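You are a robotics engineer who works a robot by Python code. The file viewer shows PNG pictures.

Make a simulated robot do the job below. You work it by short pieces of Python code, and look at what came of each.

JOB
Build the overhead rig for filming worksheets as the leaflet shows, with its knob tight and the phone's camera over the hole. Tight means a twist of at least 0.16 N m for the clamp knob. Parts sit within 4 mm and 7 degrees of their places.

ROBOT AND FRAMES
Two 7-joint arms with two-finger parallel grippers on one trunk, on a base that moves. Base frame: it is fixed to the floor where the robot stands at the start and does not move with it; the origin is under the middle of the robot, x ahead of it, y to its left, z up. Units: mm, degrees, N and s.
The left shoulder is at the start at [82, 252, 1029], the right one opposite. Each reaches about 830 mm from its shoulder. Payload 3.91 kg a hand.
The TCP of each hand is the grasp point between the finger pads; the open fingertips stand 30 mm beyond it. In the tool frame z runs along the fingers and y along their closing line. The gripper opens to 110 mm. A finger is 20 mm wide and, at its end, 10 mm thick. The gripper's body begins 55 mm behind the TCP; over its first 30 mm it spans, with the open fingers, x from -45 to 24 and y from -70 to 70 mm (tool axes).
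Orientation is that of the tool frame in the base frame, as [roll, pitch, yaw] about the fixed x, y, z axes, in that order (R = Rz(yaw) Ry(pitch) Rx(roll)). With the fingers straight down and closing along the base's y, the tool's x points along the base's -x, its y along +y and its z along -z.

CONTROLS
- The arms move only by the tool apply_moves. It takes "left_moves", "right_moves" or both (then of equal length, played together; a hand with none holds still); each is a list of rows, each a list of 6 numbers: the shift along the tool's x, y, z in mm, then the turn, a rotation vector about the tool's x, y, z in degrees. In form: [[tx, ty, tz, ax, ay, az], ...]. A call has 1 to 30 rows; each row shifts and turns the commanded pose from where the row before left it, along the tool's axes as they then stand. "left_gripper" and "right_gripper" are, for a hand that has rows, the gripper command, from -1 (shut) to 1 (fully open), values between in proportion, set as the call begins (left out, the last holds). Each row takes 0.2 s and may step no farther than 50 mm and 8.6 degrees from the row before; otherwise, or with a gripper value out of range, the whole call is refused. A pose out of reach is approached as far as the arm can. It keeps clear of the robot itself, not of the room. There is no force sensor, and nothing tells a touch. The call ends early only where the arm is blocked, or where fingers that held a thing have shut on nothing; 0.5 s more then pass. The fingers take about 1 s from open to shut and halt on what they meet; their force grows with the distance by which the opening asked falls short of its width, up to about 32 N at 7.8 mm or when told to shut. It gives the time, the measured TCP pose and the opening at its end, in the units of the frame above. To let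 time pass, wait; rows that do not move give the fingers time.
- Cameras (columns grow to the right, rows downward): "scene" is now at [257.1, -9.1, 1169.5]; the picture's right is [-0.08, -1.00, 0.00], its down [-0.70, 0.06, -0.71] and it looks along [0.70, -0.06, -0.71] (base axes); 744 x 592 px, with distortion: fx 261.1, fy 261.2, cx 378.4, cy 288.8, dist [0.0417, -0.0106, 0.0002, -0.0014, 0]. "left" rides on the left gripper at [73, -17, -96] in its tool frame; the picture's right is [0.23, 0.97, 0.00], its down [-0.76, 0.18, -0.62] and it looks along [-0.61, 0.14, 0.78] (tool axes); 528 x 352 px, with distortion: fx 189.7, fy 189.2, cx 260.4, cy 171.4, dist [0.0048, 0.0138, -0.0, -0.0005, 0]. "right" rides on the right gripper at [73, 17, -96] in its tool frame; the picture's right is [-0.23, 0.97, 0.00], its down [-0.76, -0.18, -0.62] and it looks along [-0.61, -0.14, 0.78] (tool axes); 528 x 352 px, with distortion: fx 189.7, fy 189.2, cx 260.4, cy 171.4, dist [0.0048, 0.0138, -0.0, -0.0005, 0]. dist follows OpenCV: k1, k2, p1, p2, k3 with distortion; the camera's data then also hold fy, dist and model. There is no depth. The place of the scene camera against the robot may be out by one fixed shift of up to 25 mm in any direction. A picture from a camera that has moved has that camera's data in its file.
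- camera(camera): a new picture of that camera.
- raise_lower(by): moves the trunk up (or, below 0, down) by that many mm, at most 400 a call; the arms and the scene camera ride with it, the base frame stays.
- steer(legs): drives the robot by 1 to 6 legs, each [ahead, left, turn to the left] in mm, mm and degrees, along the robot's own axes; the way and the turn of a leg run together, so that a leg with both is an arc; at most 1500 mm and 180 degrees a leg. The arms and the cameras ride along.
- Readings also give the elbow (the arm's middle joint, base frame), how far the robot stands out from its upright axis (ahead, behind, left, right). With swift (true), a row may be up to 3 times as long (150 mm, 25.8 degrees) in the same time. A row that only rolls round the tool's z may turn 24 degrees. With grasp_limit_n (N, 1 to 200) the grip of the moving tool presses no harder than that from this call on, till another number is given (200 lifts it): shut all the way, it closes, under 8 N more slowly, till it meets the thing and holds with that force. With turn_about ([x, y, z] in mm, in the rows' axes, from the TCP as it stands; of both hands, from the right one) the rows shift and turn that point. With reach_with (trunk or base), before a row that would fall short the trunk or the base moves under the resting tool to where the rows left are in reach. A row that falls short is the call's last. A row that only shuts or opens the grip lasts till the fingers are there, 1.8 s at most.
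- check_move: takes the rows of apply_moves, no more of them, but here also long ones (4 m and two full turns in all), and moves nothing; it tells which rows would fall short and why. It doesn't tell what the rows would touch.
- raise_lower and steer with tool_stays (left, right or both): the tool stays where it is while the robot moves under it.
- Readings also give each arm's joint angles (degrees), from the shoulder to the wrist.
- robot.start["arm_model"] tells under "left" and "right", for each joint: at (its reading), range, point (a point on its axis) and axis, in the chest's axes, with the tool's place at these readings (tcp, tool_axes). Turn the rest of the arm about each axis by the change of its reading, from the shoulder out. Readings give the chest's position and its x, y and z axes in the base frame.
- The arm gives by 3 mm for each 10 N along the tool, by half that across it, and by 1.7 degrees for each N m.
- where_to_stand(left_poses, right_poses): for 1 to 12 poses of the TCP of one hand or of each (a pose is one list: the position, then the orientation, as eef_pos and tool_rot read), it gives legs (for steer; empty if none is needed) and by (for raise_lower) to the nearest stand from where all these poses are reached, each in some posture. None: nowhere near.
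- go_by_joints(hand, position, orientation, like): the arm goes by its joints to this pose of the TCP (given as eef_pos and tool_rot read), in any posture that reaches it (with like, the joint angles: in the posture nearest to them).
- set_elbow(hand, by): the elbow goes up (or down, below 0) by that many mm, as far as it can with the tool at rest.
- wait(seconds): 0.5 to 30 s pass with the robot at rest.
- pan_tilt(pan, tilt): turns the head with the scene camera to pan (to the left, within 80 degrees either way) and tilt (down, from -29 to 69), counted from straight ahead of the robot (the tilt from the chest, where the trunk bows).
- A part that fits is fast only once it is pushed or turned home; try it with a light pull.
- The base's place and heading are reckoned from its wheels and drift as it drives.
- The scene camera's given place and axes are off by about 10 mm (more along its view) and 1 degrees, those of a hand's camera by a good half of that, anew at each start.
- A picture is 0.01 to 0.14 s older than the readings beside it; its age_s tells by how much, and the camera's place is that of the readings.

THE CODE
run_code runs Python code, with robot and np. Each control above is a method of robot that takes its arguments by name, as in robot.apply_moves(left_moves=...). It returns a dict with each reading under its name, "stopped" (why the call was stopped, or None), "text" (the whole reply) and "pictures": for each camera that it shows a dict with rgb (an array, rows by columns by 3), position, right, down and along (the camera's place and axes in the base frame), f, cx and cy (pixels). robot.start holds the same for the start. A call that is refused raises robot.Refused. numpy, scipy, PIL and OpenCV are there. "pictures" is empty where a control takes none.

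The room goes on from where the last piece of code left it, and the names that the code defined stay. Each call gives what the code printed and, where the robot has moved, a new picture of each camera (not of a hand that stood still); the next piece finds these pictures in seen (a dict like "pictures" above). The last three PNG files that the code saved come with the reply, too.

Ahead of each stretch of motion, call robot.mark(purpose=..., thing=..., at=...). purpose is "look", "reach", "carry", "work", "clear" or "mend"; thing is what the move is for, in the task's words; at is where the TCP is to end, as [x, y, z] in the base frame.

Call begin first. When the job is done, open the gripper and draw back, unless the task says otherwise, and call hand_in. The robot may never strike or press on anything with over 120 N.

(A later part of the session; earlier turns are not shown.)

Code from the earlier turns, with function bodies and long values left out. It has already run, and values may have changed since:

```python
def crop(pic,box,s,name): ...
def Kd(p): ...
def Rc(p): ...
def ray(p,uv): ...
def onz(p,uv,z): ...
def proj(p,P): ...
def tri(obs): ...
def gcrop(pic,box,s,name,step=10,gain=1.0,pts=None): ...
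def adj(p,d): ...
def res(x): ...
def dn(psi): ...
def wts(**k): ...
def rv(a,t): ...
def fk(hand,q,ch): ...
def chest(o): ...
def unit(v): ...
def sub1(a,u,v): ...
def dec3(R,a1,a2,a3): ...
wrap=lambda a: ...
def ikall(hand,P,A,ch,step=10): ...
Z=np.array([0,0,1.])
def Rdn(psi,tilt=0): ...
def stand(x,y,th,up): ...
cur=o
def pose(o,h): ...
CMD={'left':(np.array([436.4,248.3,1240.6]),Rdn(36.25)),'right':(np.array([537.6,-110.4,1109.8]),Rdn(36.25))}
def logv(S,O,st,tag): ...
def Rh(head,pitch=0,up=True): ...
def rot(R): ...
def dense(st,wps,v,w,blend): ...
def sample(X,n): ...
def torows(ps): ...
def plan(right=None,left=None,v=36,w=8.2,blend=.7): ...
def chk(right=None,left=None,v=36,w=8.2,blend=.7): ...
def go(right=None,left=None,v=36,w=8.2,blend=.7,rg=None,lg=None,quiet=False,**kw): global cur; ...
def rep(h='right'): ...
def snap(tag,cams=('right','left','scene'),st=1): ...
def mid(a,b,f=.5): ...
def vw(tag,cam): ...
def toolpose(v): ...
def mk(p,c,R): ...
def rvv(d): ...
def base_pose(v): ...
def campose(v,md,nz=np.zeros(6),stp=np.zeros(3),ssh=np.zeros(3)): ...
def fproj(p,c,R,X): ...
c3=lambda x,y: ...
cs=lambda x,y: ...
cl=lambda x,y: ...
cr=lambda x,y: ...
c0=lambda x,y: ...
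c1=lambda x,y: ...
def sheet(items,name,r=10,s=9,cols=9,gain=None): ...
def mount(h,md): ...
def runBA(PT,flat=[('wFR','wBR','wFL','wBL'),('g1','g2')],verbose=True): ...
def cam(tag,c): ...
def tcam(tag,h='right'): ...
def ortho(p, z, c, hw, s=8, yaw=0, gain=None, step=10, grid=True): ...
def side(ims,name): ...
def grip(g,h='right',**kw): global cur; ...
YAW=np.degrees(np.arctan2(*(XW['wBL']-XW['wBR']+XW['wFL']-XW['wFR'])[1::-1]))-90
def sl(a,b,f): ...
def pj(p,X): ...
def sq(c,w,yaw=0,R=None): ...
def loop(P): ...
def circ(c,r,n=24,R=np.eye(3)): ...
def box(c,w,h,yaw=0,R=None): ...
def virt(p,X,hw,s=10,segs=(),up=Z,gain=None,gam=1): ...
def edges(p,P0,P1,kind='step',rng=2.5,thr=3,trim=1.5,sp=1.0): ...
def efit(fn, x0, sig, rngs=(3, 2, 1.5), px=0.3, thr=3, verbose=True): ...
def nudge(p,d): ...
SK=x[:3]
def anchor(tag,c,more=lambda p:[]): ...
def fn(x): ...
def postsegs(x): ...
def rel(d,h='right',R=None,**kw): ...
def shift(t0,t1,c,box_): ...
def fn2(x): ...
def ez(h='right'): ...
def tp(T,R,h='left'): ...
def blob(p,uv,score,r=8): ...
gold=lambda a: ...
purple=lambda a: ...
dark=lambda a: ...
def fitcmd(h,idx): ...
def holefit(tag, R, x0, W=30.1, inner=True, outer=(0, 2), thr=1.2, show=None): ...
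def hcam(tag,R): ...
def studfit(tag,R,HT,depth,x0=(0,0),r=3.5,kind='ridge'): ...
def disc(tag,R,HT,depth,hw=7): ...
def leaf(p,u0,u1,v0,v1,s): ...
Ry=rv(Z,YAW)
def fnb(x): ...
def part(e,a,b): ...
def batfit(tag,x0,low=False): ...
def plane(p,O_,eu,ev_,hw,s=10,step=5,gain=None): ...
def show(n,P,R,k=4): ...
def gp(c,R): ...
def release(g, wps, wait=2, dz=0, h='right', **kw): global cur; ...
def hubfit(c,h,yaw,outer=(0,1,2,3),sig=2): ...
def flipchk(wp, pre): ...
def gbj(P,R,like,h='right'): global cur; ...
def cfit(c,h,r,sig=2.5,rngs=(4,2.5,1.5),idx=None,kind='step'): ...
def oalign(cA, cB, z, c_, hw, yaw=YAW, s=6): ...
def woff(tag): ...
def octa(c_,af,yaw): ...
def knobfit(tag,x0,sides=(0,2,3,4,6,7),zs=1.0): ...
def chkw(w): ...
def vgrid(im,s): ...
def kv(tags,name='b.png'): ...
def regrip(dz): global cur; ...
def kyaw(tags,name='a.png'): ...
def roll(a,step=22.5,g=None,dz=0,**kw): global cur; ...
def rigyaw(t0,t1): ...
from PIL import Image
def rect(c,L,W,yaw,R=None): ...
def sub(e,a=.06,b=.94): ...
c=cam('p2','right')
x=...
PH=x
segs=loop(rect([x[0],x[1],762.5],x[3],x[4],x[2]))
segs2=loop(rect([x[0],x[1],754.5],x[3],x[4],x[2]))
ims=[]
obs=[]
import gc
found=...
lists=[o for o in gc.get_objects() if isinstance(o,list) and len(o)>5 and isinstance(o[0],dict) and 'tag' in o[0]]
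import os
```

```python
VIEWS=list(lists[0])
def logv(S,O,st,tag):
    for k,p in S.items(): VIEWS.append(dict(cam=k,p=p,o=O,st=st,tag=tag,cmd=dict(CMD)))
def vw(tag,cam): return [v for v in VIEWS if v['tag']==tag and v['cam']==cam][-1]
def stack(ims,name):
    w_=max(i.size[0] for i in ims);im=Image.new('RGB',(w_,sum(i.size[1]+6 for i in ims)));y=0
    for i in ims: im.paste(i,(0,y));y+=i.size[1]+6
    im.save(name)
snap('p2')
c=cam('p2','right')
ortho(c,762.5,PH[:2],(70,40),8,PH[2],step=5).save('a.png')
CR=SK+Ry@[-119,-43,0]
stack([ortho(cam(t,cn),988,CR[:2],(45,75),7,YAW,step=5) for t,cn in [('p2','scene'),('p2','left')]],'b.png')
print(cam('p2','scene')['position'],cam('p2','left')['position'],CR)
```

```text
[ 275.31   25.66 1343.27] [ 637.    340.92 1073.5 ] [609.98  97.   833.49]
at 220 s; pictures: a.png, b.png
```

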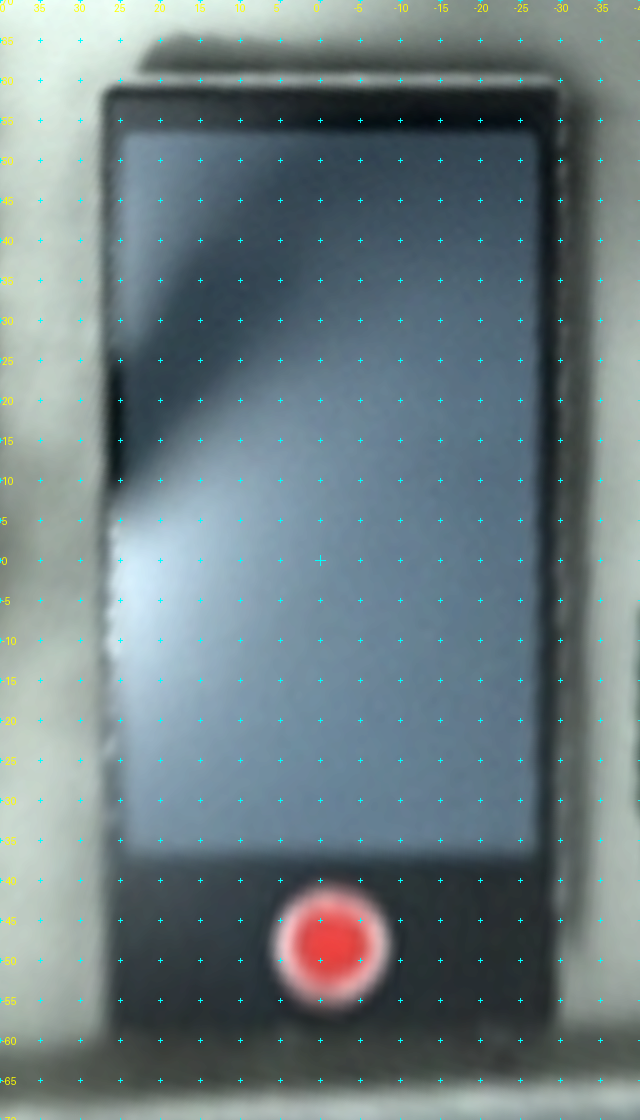

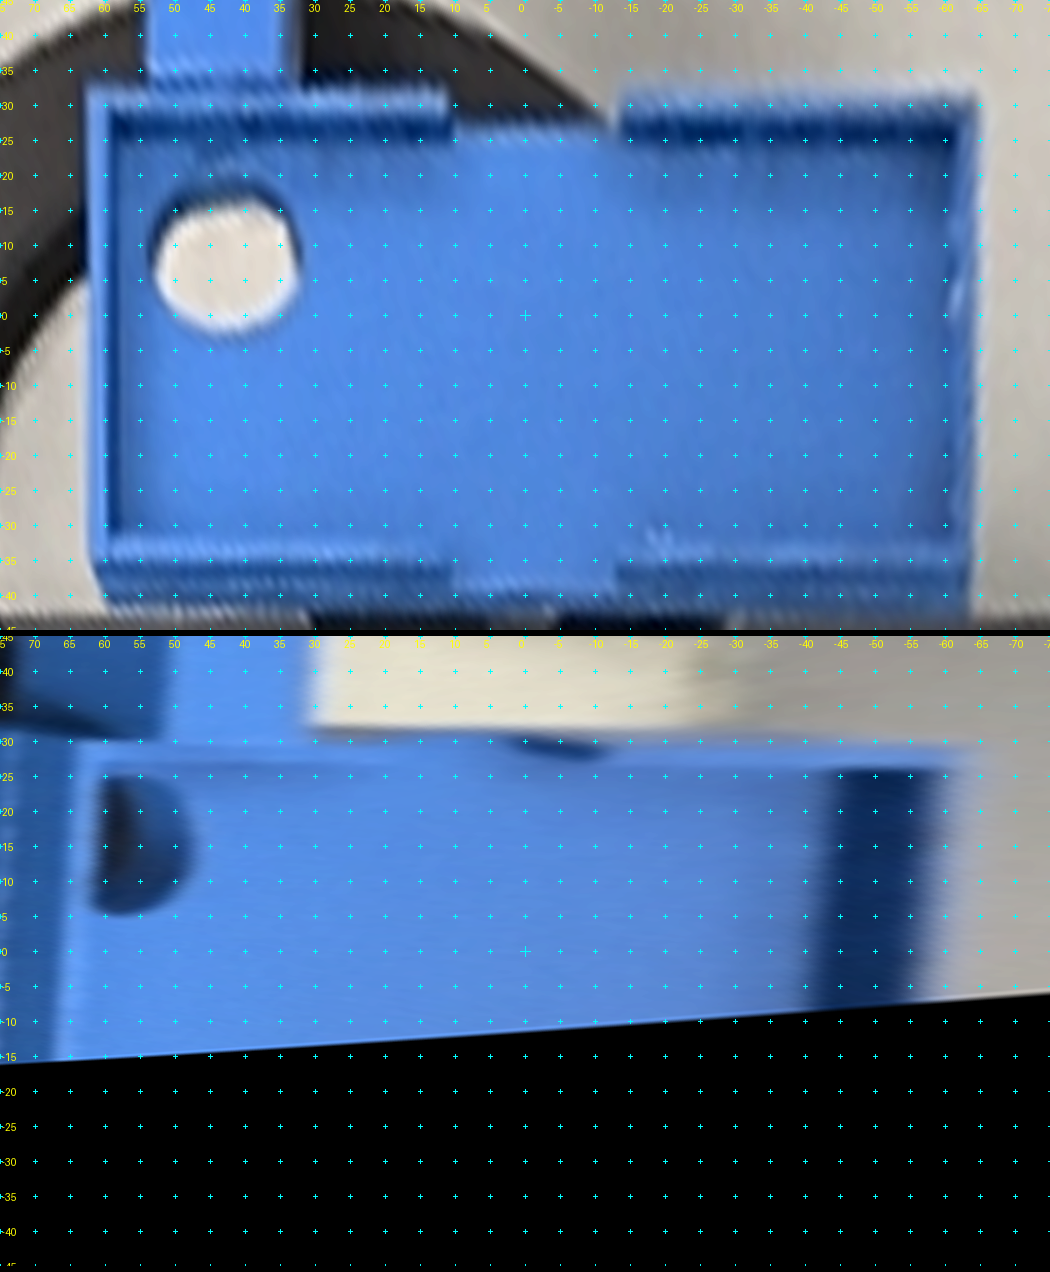

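```python
PHc=np.array([445.5,-535.95,762.5]);Rp=Rdn(175.55)
go(right=[([PHc[0],PHc[1],787.6],Rp)],v=14)
snap('p3');print(ez())
c=cam('p3','right')
P_,A_=pose(cur,'right')
ortho(c,762.5,PHc[:2],(70,50),7,-4.45,step=5).save('a.png')
```

```text
right t 221.5 cmd [ 445.5  -535.95  787.6 ] err [-0.5  -1.65 -0.5 ] [0.01 0.1  0.15] gap 68.3 q [ -39.   27.   70.   96. -113.   84.  -11.] elb [ 159. -428. 1019.] ch [97.5, 54.2, 1156.0]
[-0.53 -1.57 -0.91]
at 221 s; pictures: scene, right, a.png
```

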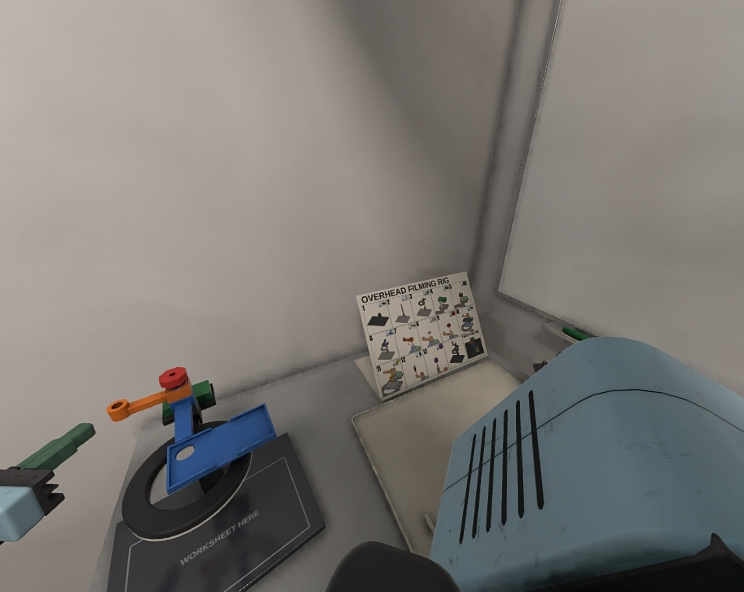

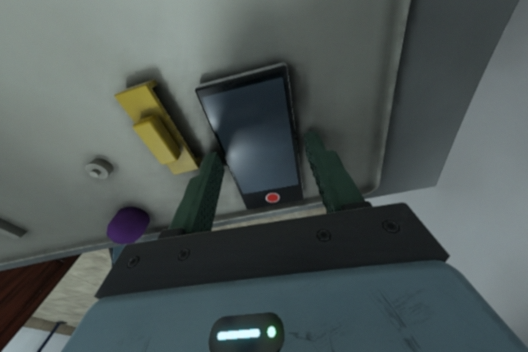

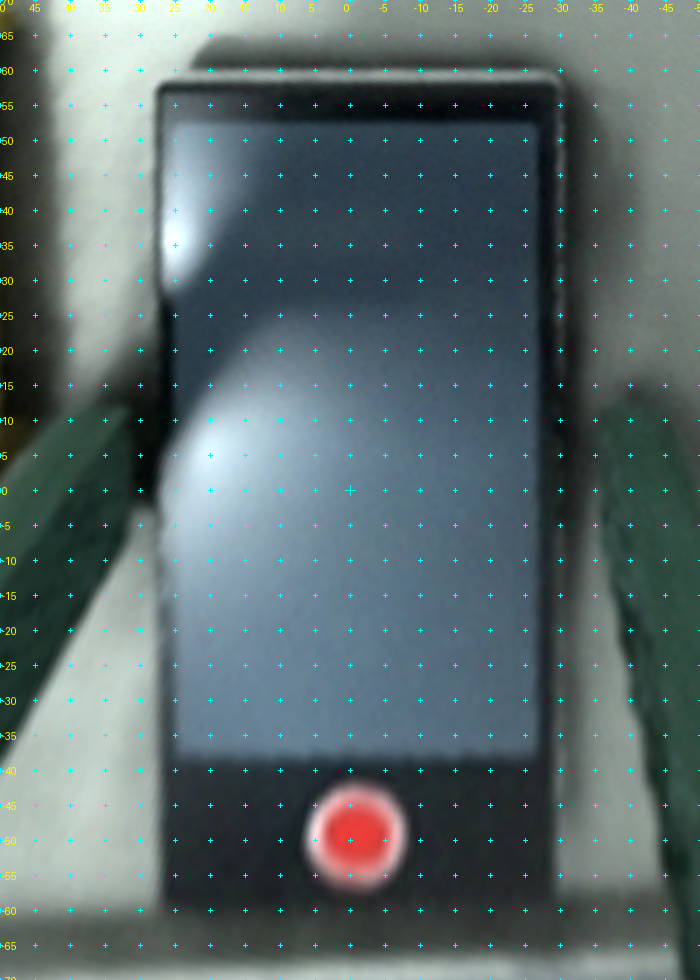

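```python
grip(0,grasp_limit_n=200)
snap('p4');print(ez())
h=hcam('p4',Rdn(180))
ortho(h,-24.5,(0,0),(70,50),7,0,step=5).save('a.png')
PL=np.r_[CR[:2],1045.]
w2=[([CMD['right'][0][0]+3,CMD['right'][0][1],885],Rp),([540,-280,1010],Rdn(220)),([600,20,1075],Rdn(270)),(PL+[0,0,15],Rdn(276.44)),(PL,Rdn(276.44))]
chk(right=w2)
```

```text
right t 222.5 cmd [ 445.5  -535.95  787.6 ] err [ 1.   -0.15 -0.9 ] [0.01 0.1  0.15] gap 57.3 q [ -39.   27.   70.   97. -113.   84.  -11.] elb [ 159. -428. 1019.] ch [97.5, 54.2, 1156.0]
[ 0.68 -0.28 -1.02]
24 every row is in reach
at 223 s; pictures: scene, right, a.png
```

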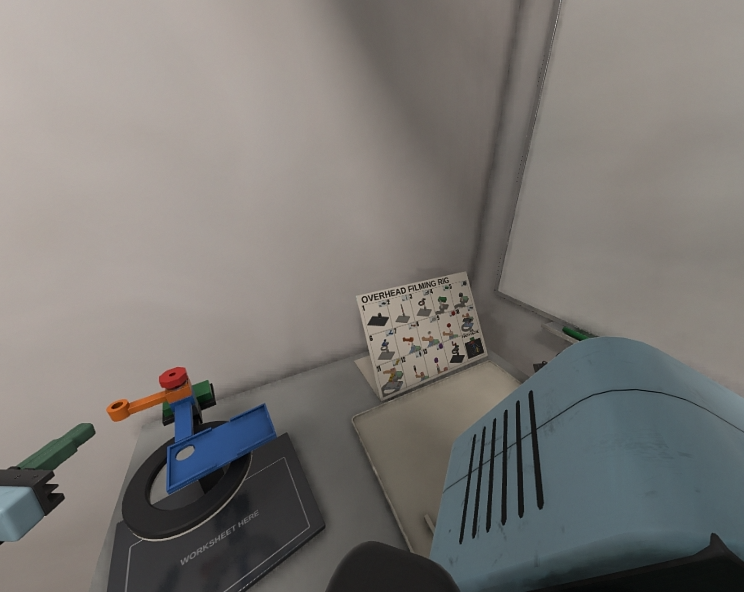

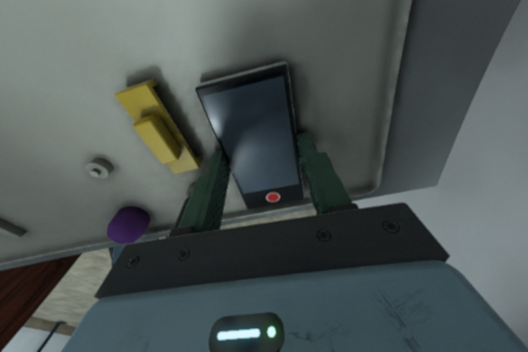

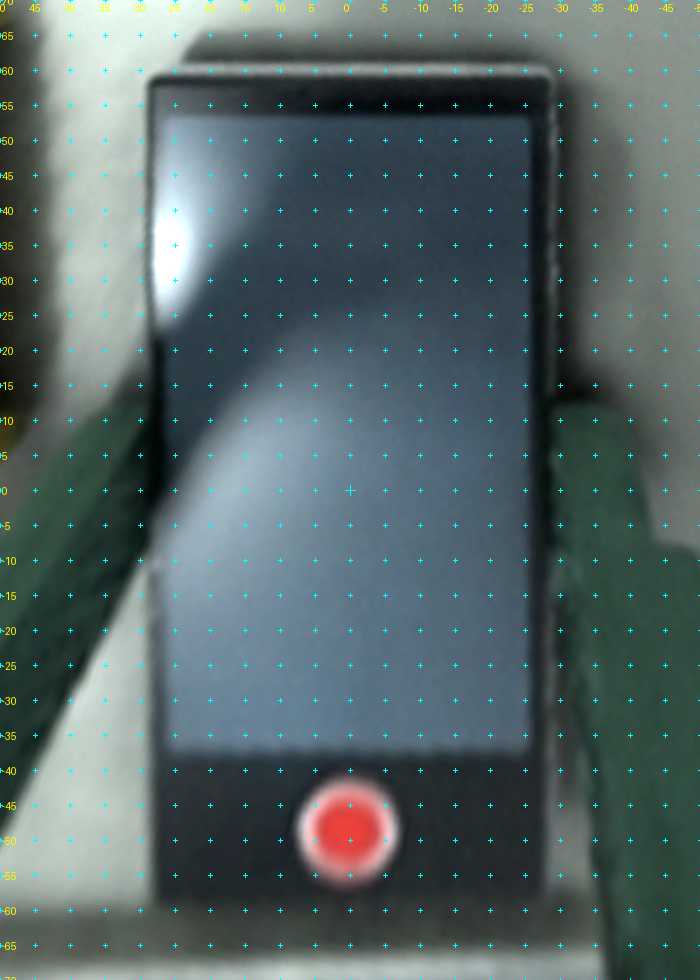

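```python
PL=np.r_[CR[:2],1036.]+Ry@[-1,-1,0]
robot.mark(purpose='carry',thing='phone',at=[float(PL[0]),float(PL[1]),1015.])
w2=[([CMD['right'][0][0]+3,CMD['right'][0][1],885],Rp),([540,-280,1010],Rdn(220)),([600,20,1075],Rdn(270)),(PL+[0,0,24],Rdn(276.44)),(PL,Rdn(276.44))]
go(right=w2)
snap('p5');print(ez())
h=hcam('p5',Rdn(180))
side([ortho(h,-24.5,(0,0),(75,50),6,0,step=5),ortho(h,988-1035,(0,0),(75,50),6,0,step=5)],'a.png')
side([virt(cam('p5','left'),np.r_[CR[:2],995],(60,45),8),virt(cam('p5','scene'),np.r_[CR[:2],995],(80,60),6)],'b.png')
```

```text
right t 227.9 cmd [ 609.1   95.9 1036. ] err [-0.6 -0.7 -2.4] [ 0.   -0.   -0.04] gap 57.3 q [-46. 127.  79. 108. -78.  91.  -6.] elb [ 582. -214. 1212.] ch [100.0, 55.8, 1156.4]
[-0.16 -0.45 -2.69]
at 228 s; pictures: scene, right, a.png, b.png
```

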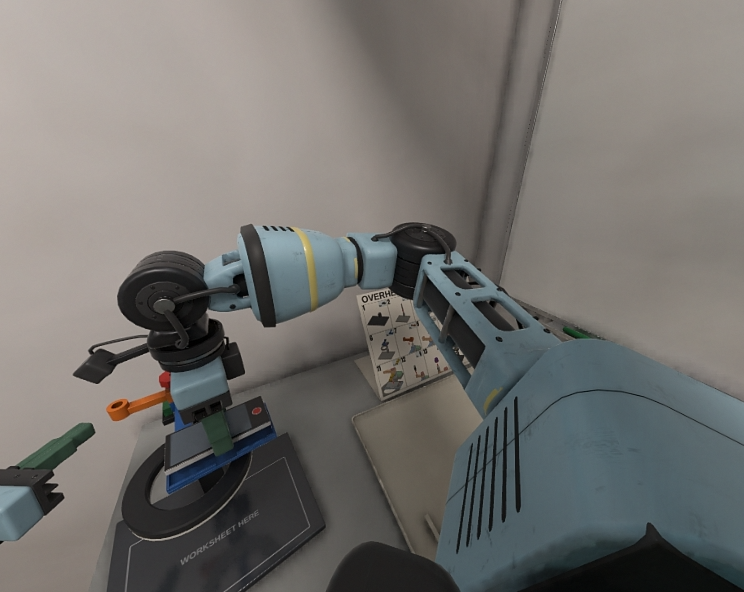

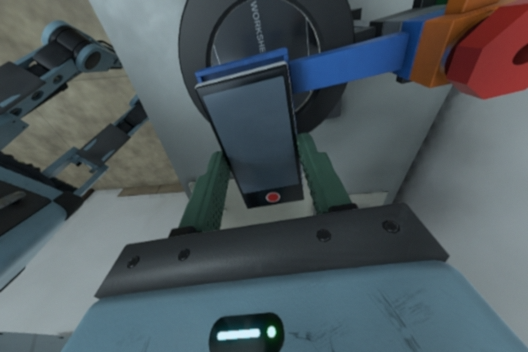

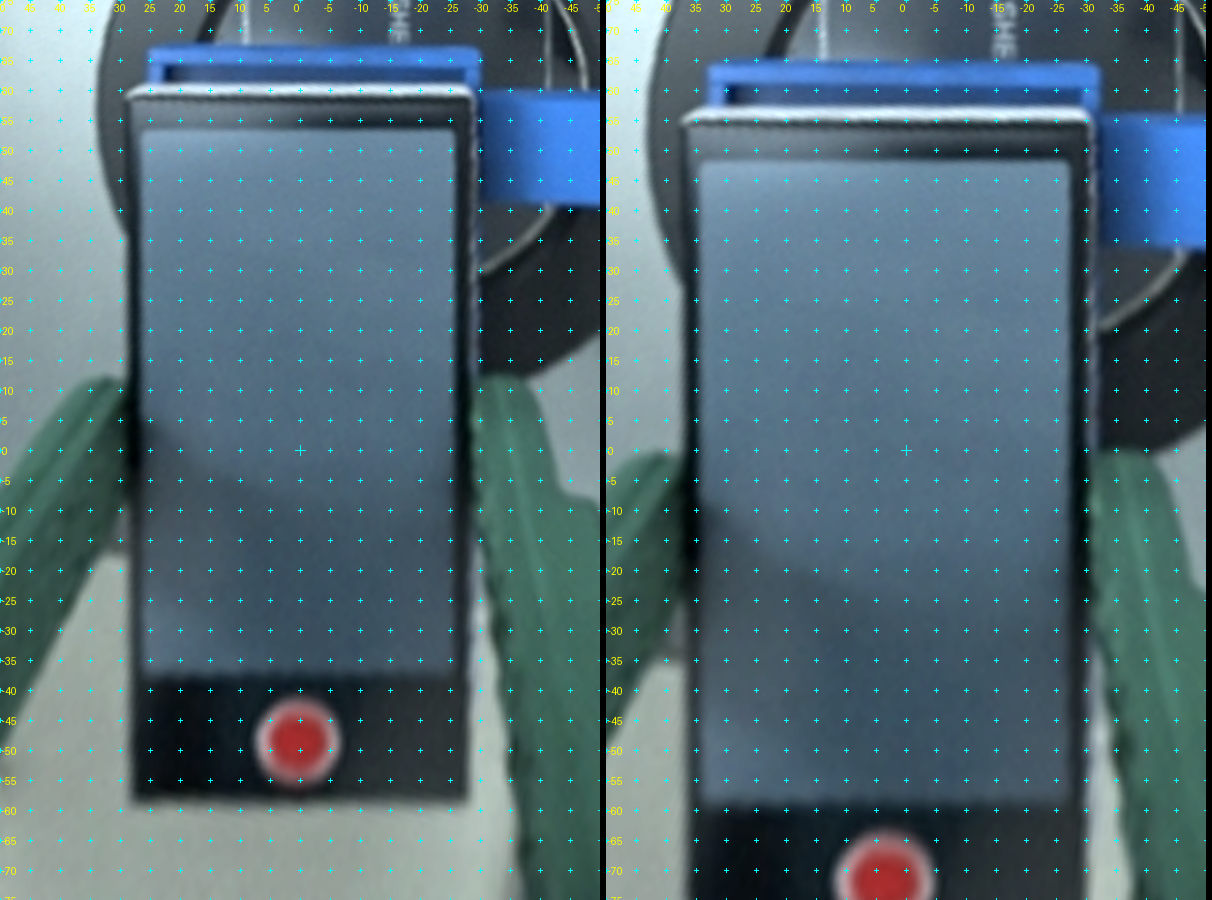

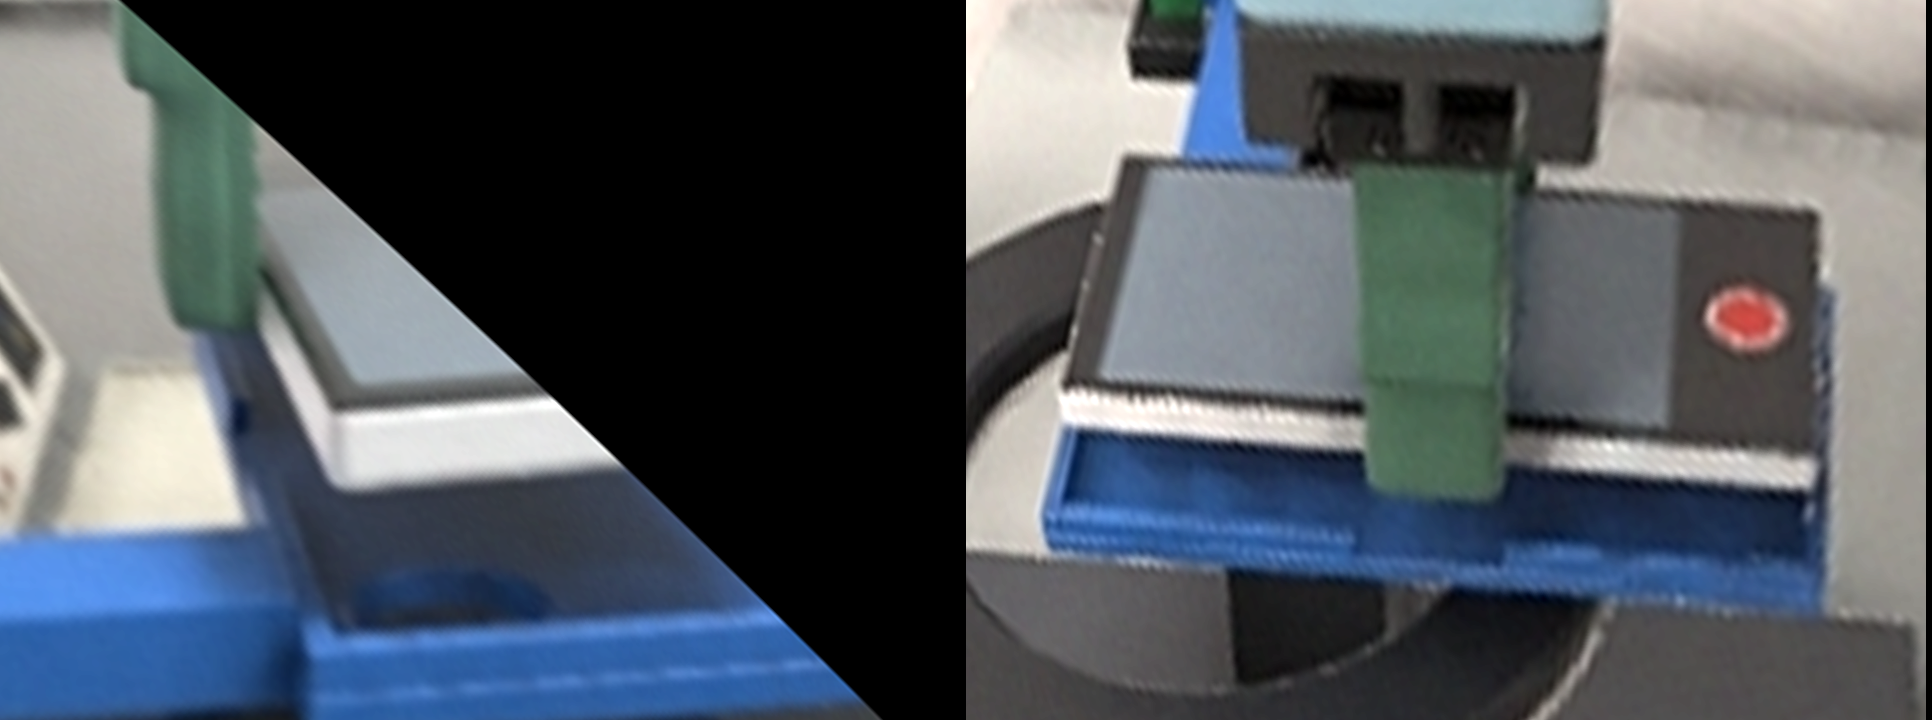

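```python
P_=CMD['right'][0]+ez();print(P_)
def ph_edges(c,yaw,L=119.5,W=58,T=9):
    a=rect(c,W,L,yaw);b=a-[0,0,T];return loop(a)+loop(b)+list(zip(a,b))
def cr_edges(c,yaw):
    o=rect(c,65,127,yaw);i=rect(c,60,122,yaw);R=rv(Z,yaw);n=[(c+R@[sx*32.5,sy*12,0],c+R@[sx*32.5,sy*12,-5]) for sx in(1,-1) for sy in (1,-1)]
    return loop(o)+loop(i)+n
def fing(P,R,g): 
    out=[]
    for s in (1,-1):
        out+=loop(np.array([P+R@[x,s*(g/2+y),30] for x,y in [(10,0),(-10,0),(-10,10),(10,10)]]))
    return out
pc=P_+[0,0,-24.3]+Ry@[0,.25,0];cc_=np.r_[(P_+Ry@[-.15,.7,0])[:2],988]
sg=[ph_edges(pc,YAW),cr_edges(cc_,YAW),fing(P_,CMD['right'][1],58)]
side([virt(cam('p5','left'),np.r_[CR[:2],995],(60,45),8,sg),virt(cam('p5','scene'),np.r_[CR[:2],995],(75,50),7,sg)],'b.png')
virt(cam('p5','right'),cc_+Ry@[0,58,5],(45,20),14,sg,up=Ry[:,1]).save('a.png')
print(cc_)
```

```text
[ 608.94   95.45 1033.31]
[608.71  96.13 988.  ]
at 228 s; pictures: a.png
```

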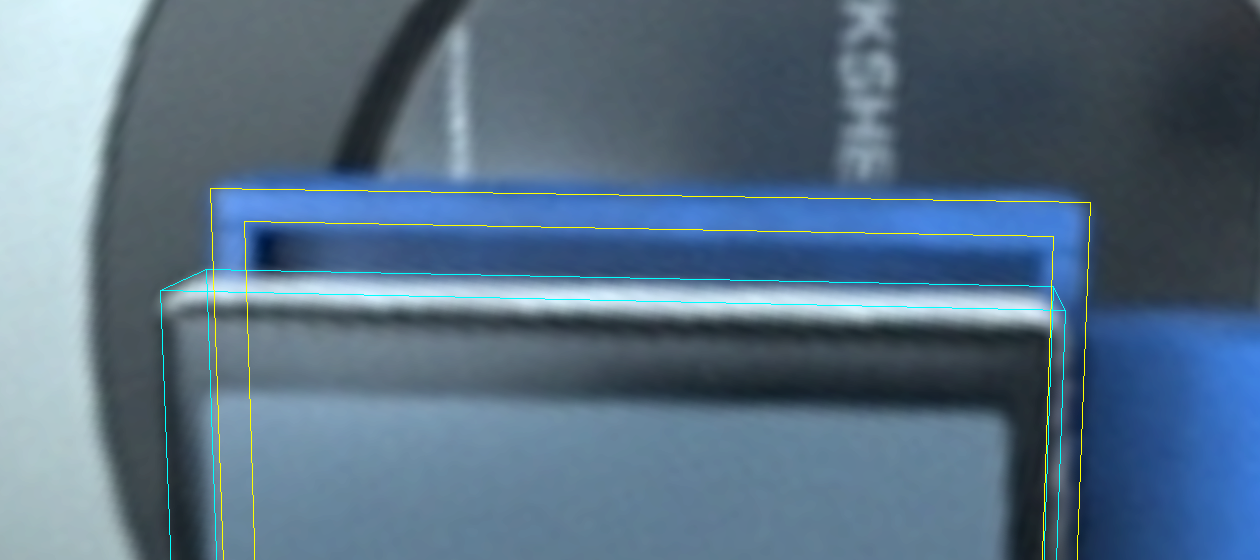

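```python
side([virt(cam('p5','left'),np.r_[CR[:2],995],(60,45),6,sg),virt(cam('p5','scene'),np.r_[CR[:2],995],(75,50),6,sg)],'c.png')
```

```text
at 228 s; pictures: c.png
```

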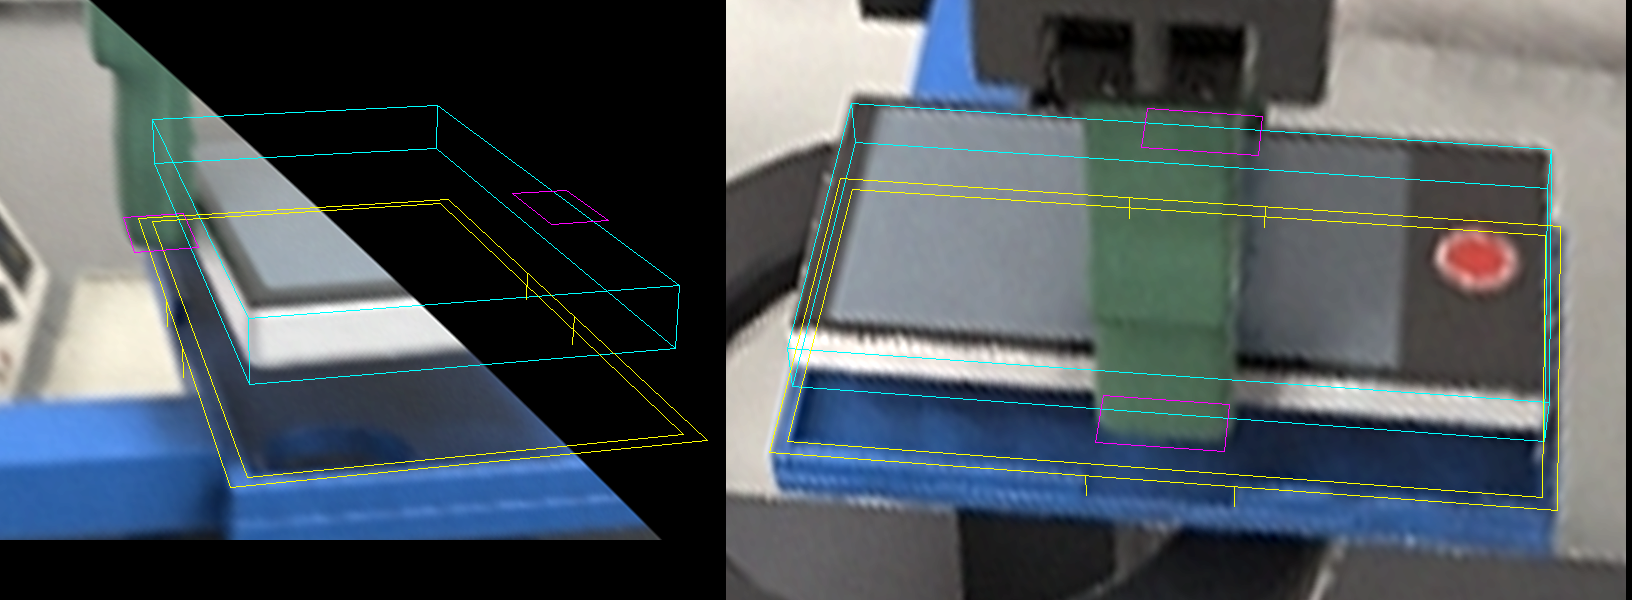

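```python
rel(Ry@[-.1,.6,-12],v=8)
snap('p6');print(ez())
def phv(t,zt,name='a.png'):
    h=hcam(t,Rdn(180))
    stack([ortho(h,zt,(55,0),(15,45),13,0,step=5),virt(cam(t,'left'),cc_+Ry@[20,45,3],(32,18),16),virt(cam(t,'scene'),cc_+Ry@[-25,0,0],(73,22),8)],name)
phv('p6',-34.5)
```

```text
right t 228.7 cmd [ 608.93   96.48 1024.  ] err [ 0.87  0.72 -1.1 ] [ 0.01 -0.1  -0.04] gap 57.3 q [-46. 127.  78. 108. -79.  89.  -6.] elb [ 582. -214. 1213.] ch [100.0, 55.8, 1156.4]
[ 1.08  0.79 -1.05]
at 229 s; pictures: scene, right, a.png
```

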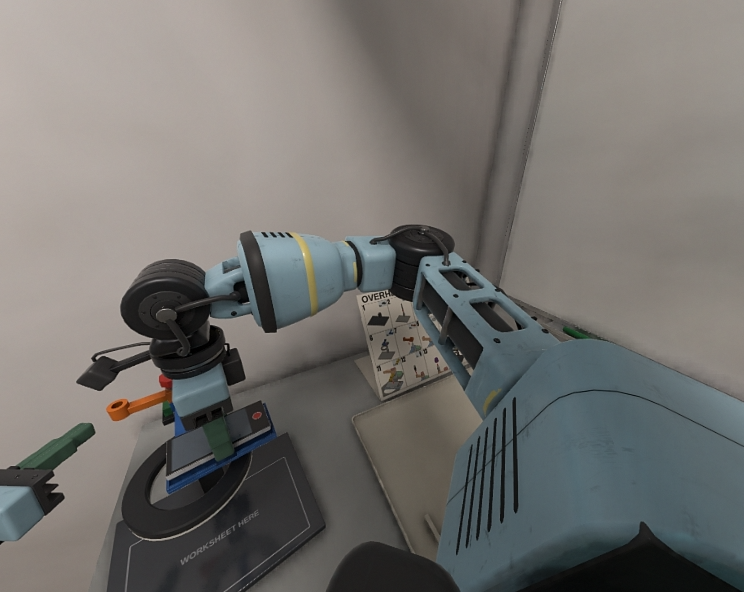

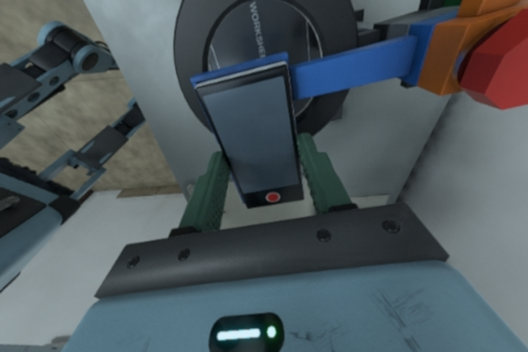

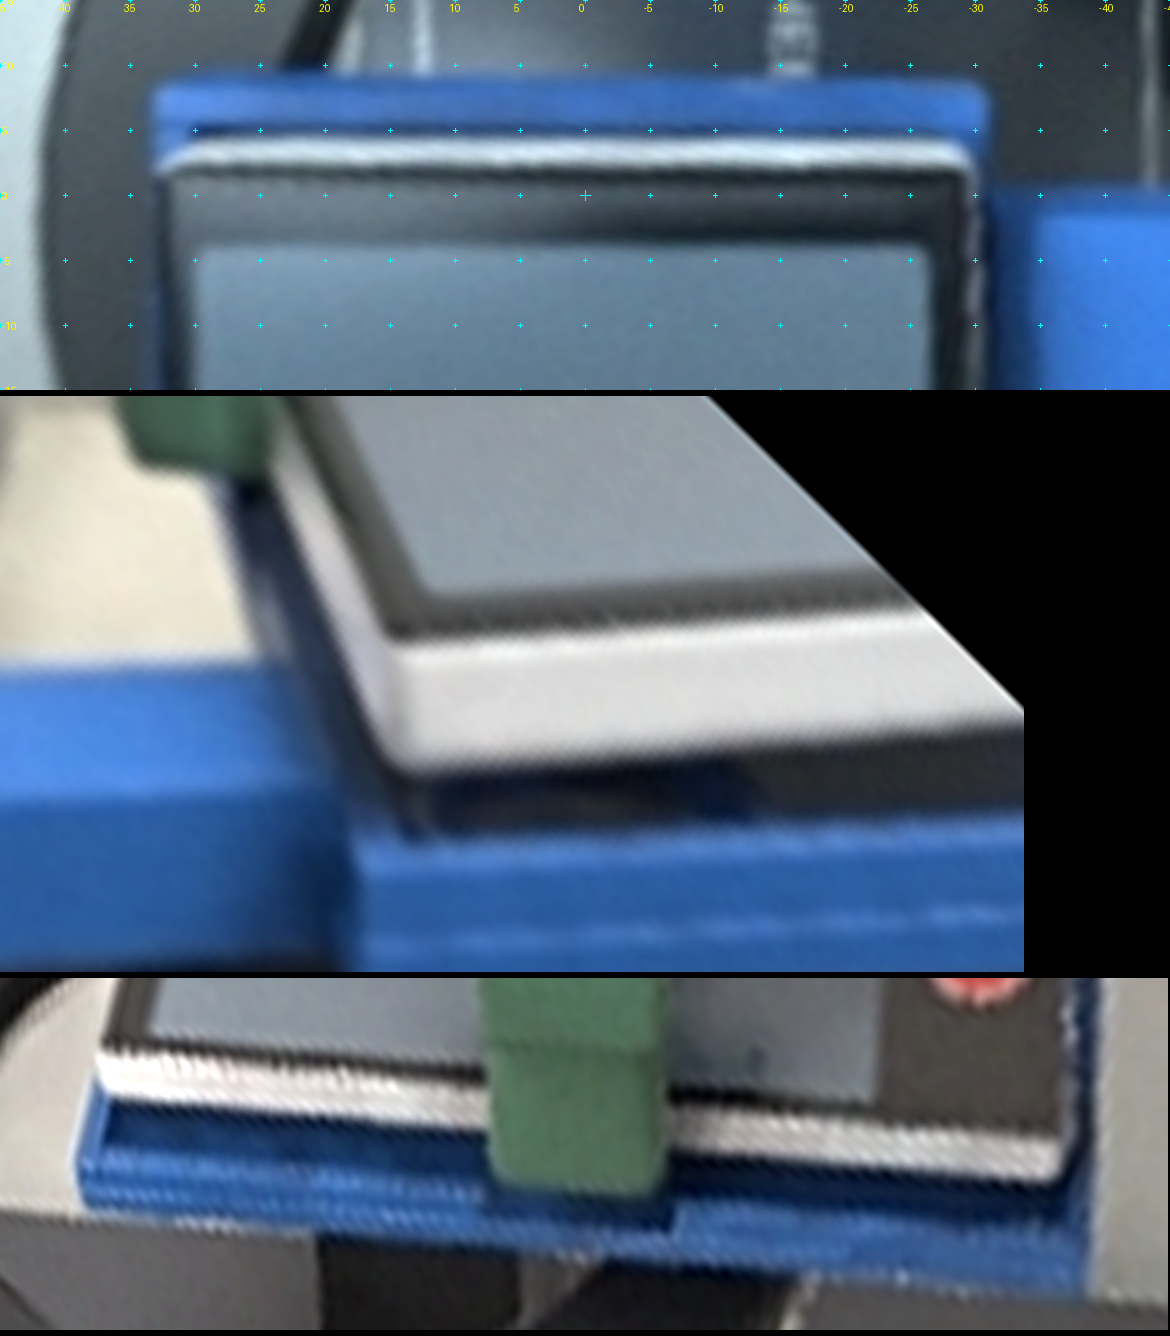

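```python
P,A=CMD['right']
go(right=[(P+Ry@[-.8,-.3,-2],A),(P+Ry@[-.8,-.3,-7.5],A)],v=3)
snap('p7');print(ez())
phv('p7',-27)
```

```text
right t 229.6 cmd [ 608.17   96.1  1016.5 ] err [-0.47  0.2   1.3 ] [ 0.42 -0.15 -0.14] gap 57.3 q [-47. 127.  78. 109. -80.  88.  -6.] elb [ 581. -212. 1208.] ch [99.6, 55.7, 1156.5]
[0.3  0.65 1.31]
at 230 s; pictures: scene, right, a.png
```

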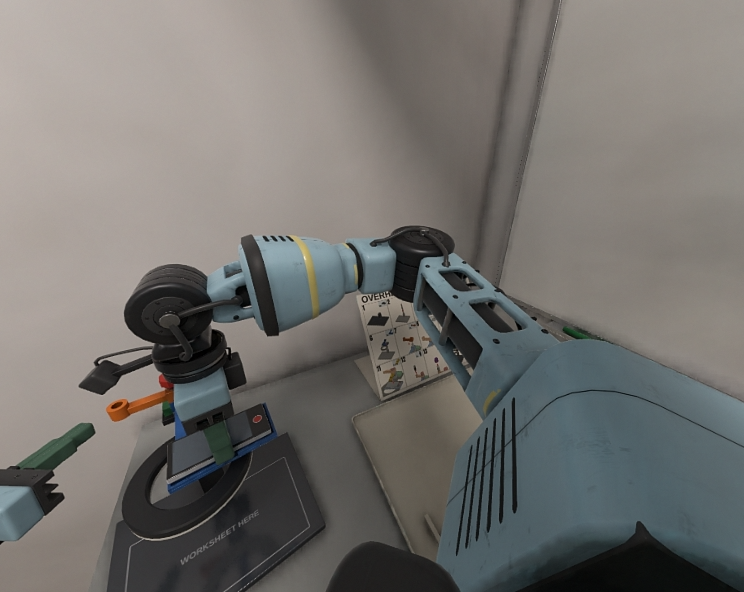

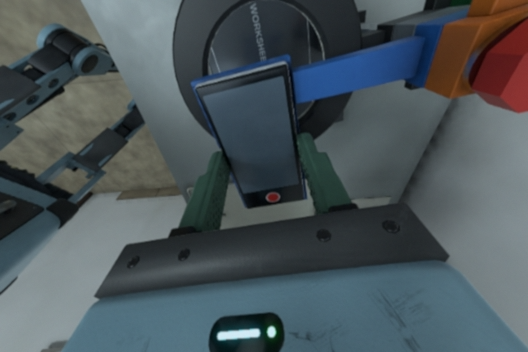

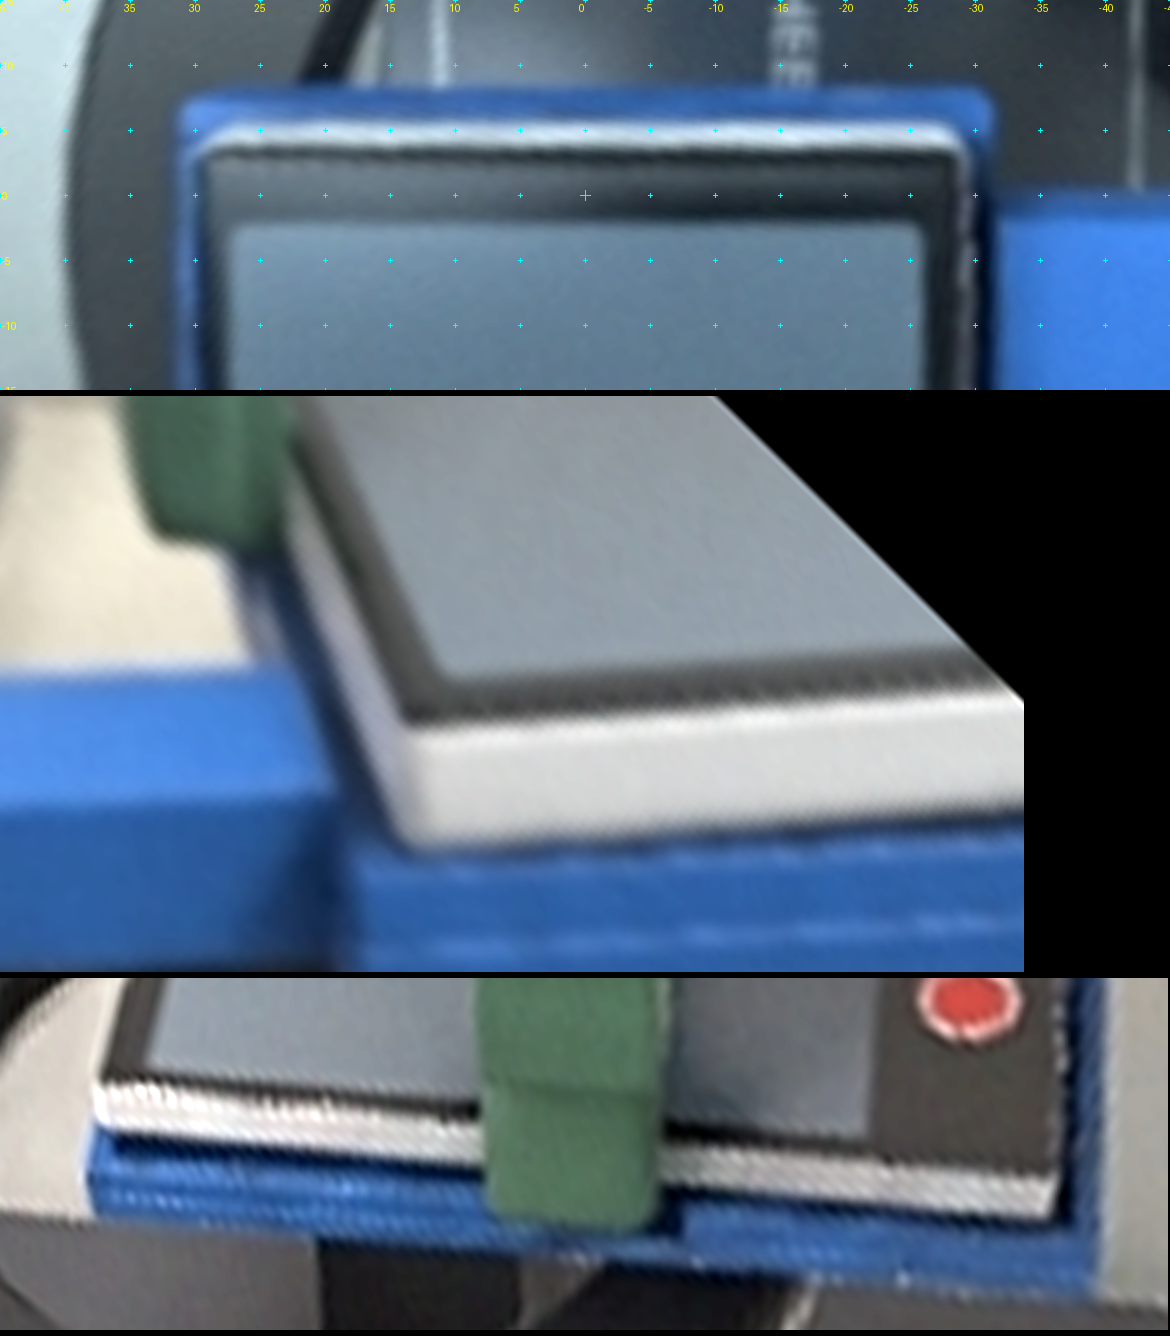

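```python
c6=cam('p6','scene')
def samecam(t,t0,cn):
    q=dict(cam(t0,cn));q['rgb']=cam(t,cn)['rgb'];return q
stack([virt(samecam(t,'p6','scene'),cc_+Ry@[0,15,10],(110,48),5) for t in ['p2','p6','p7']],'a.png')
side([ortho(hcam(t,Rdn(180)),z,(0,0),(72,42),7,0,step=5) for t,z in [('p6',-35),('p7',-30)]],'b.png')
for nm,X in [('mic socket',[714,222.5,1015]),('plate corner',[560,10,760]),('cradle L',cc_+Ry@[-32,60,-6]),('cradle R',cc_+Ry@[-32,-62,-6]),('phone R',cc_+Ry@[0,-48,12]),('leaflet',[780,-330,850])]:
    u=pj(c6,np.array([X],float))[0].astype(int);r_=7 if 'cradle' in nm or 'phone' in nm else 16
    print(nm,u,shift('p6','p7','scene',(u[0]-r_,u[1]-r_,u[0]+r_,u[1]+r_)))
```

```text
mic socket [117 408] (array([-0.14,  0.5 ]), 0.948)
plate corner [308 527] (array([-0.15, -0.05]), 0.988)
cradle L [170 490] (array([1.38, 0.24]), 0.923)
cradle R [274 434] (array([0.77, 2.67]), 0.798)
phone R [257 415] (array([0.42, 3.34]), 0.956)
leaflet [401 354] (array([-0.15,  0.03]), 0.995)
at 230 s; pictures: a.png, b.png
```

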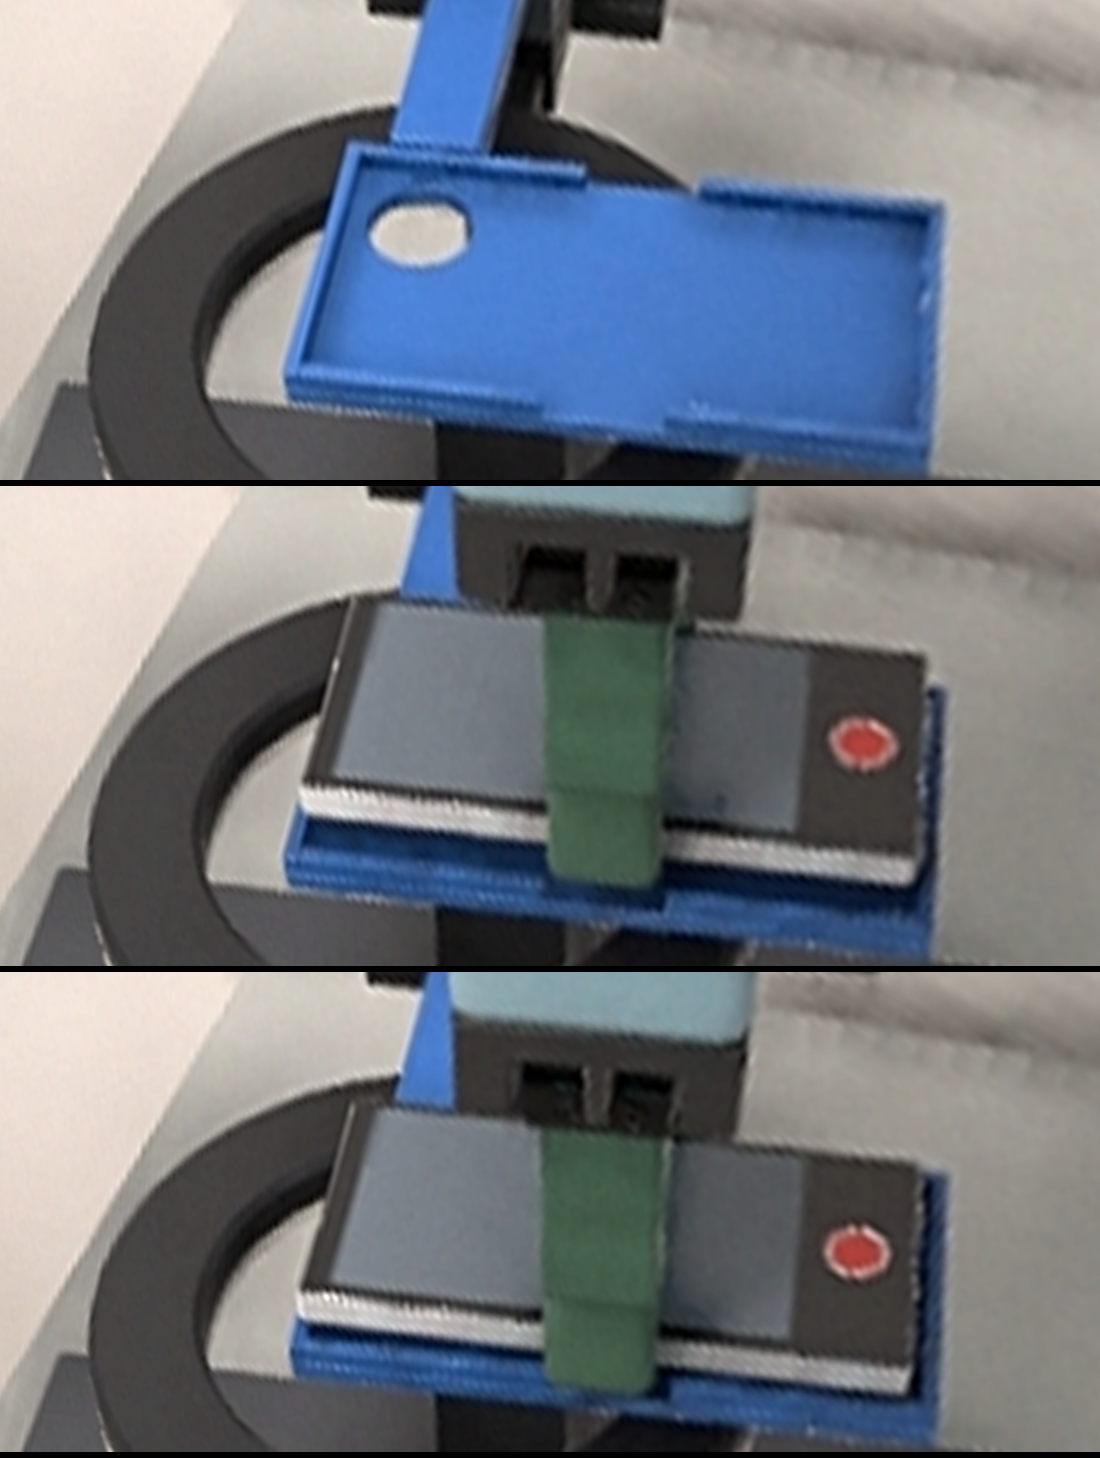

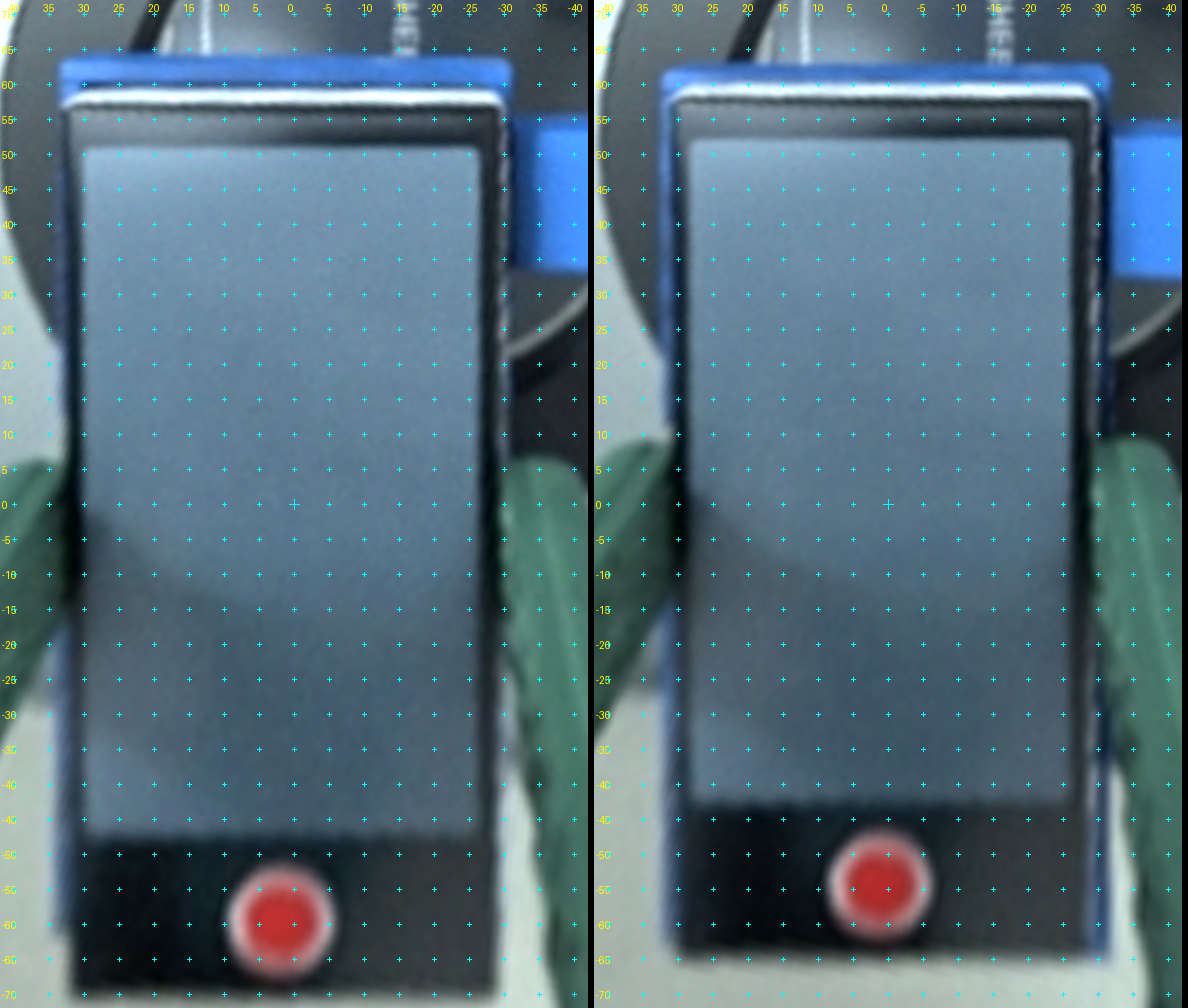

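```python
P,A=CMD['right']
go(right=[(P+Ry@[0,-.7,2],A),(P+Ry@[0,-1.4,2],A),(P+Ry@[0,-1.4,-1],A)],v=2,blend=.3)
snap('p8');print(ez())
phv('p8',-27)
ortho(hcam('p8',Rdn(180)),-27,(0,0),(72,42),7,0,step=5).save('b.png')
```

```text
right t 230.3 cmd [ 608.33   94.7  1015.5 ] err [-0.43  1.1   1.9 ] [ 0.61 -0.03  0.06] gap 57.3 q [-47. 126.  78. 109. -80.  88.  -6.] elb [ 583. -214. 1206.] ch [99.6, 55.8, 1156.4]
[0.05 1.42 1.9 ]
at 230 s; pictures: scene, a.png, b.png
```

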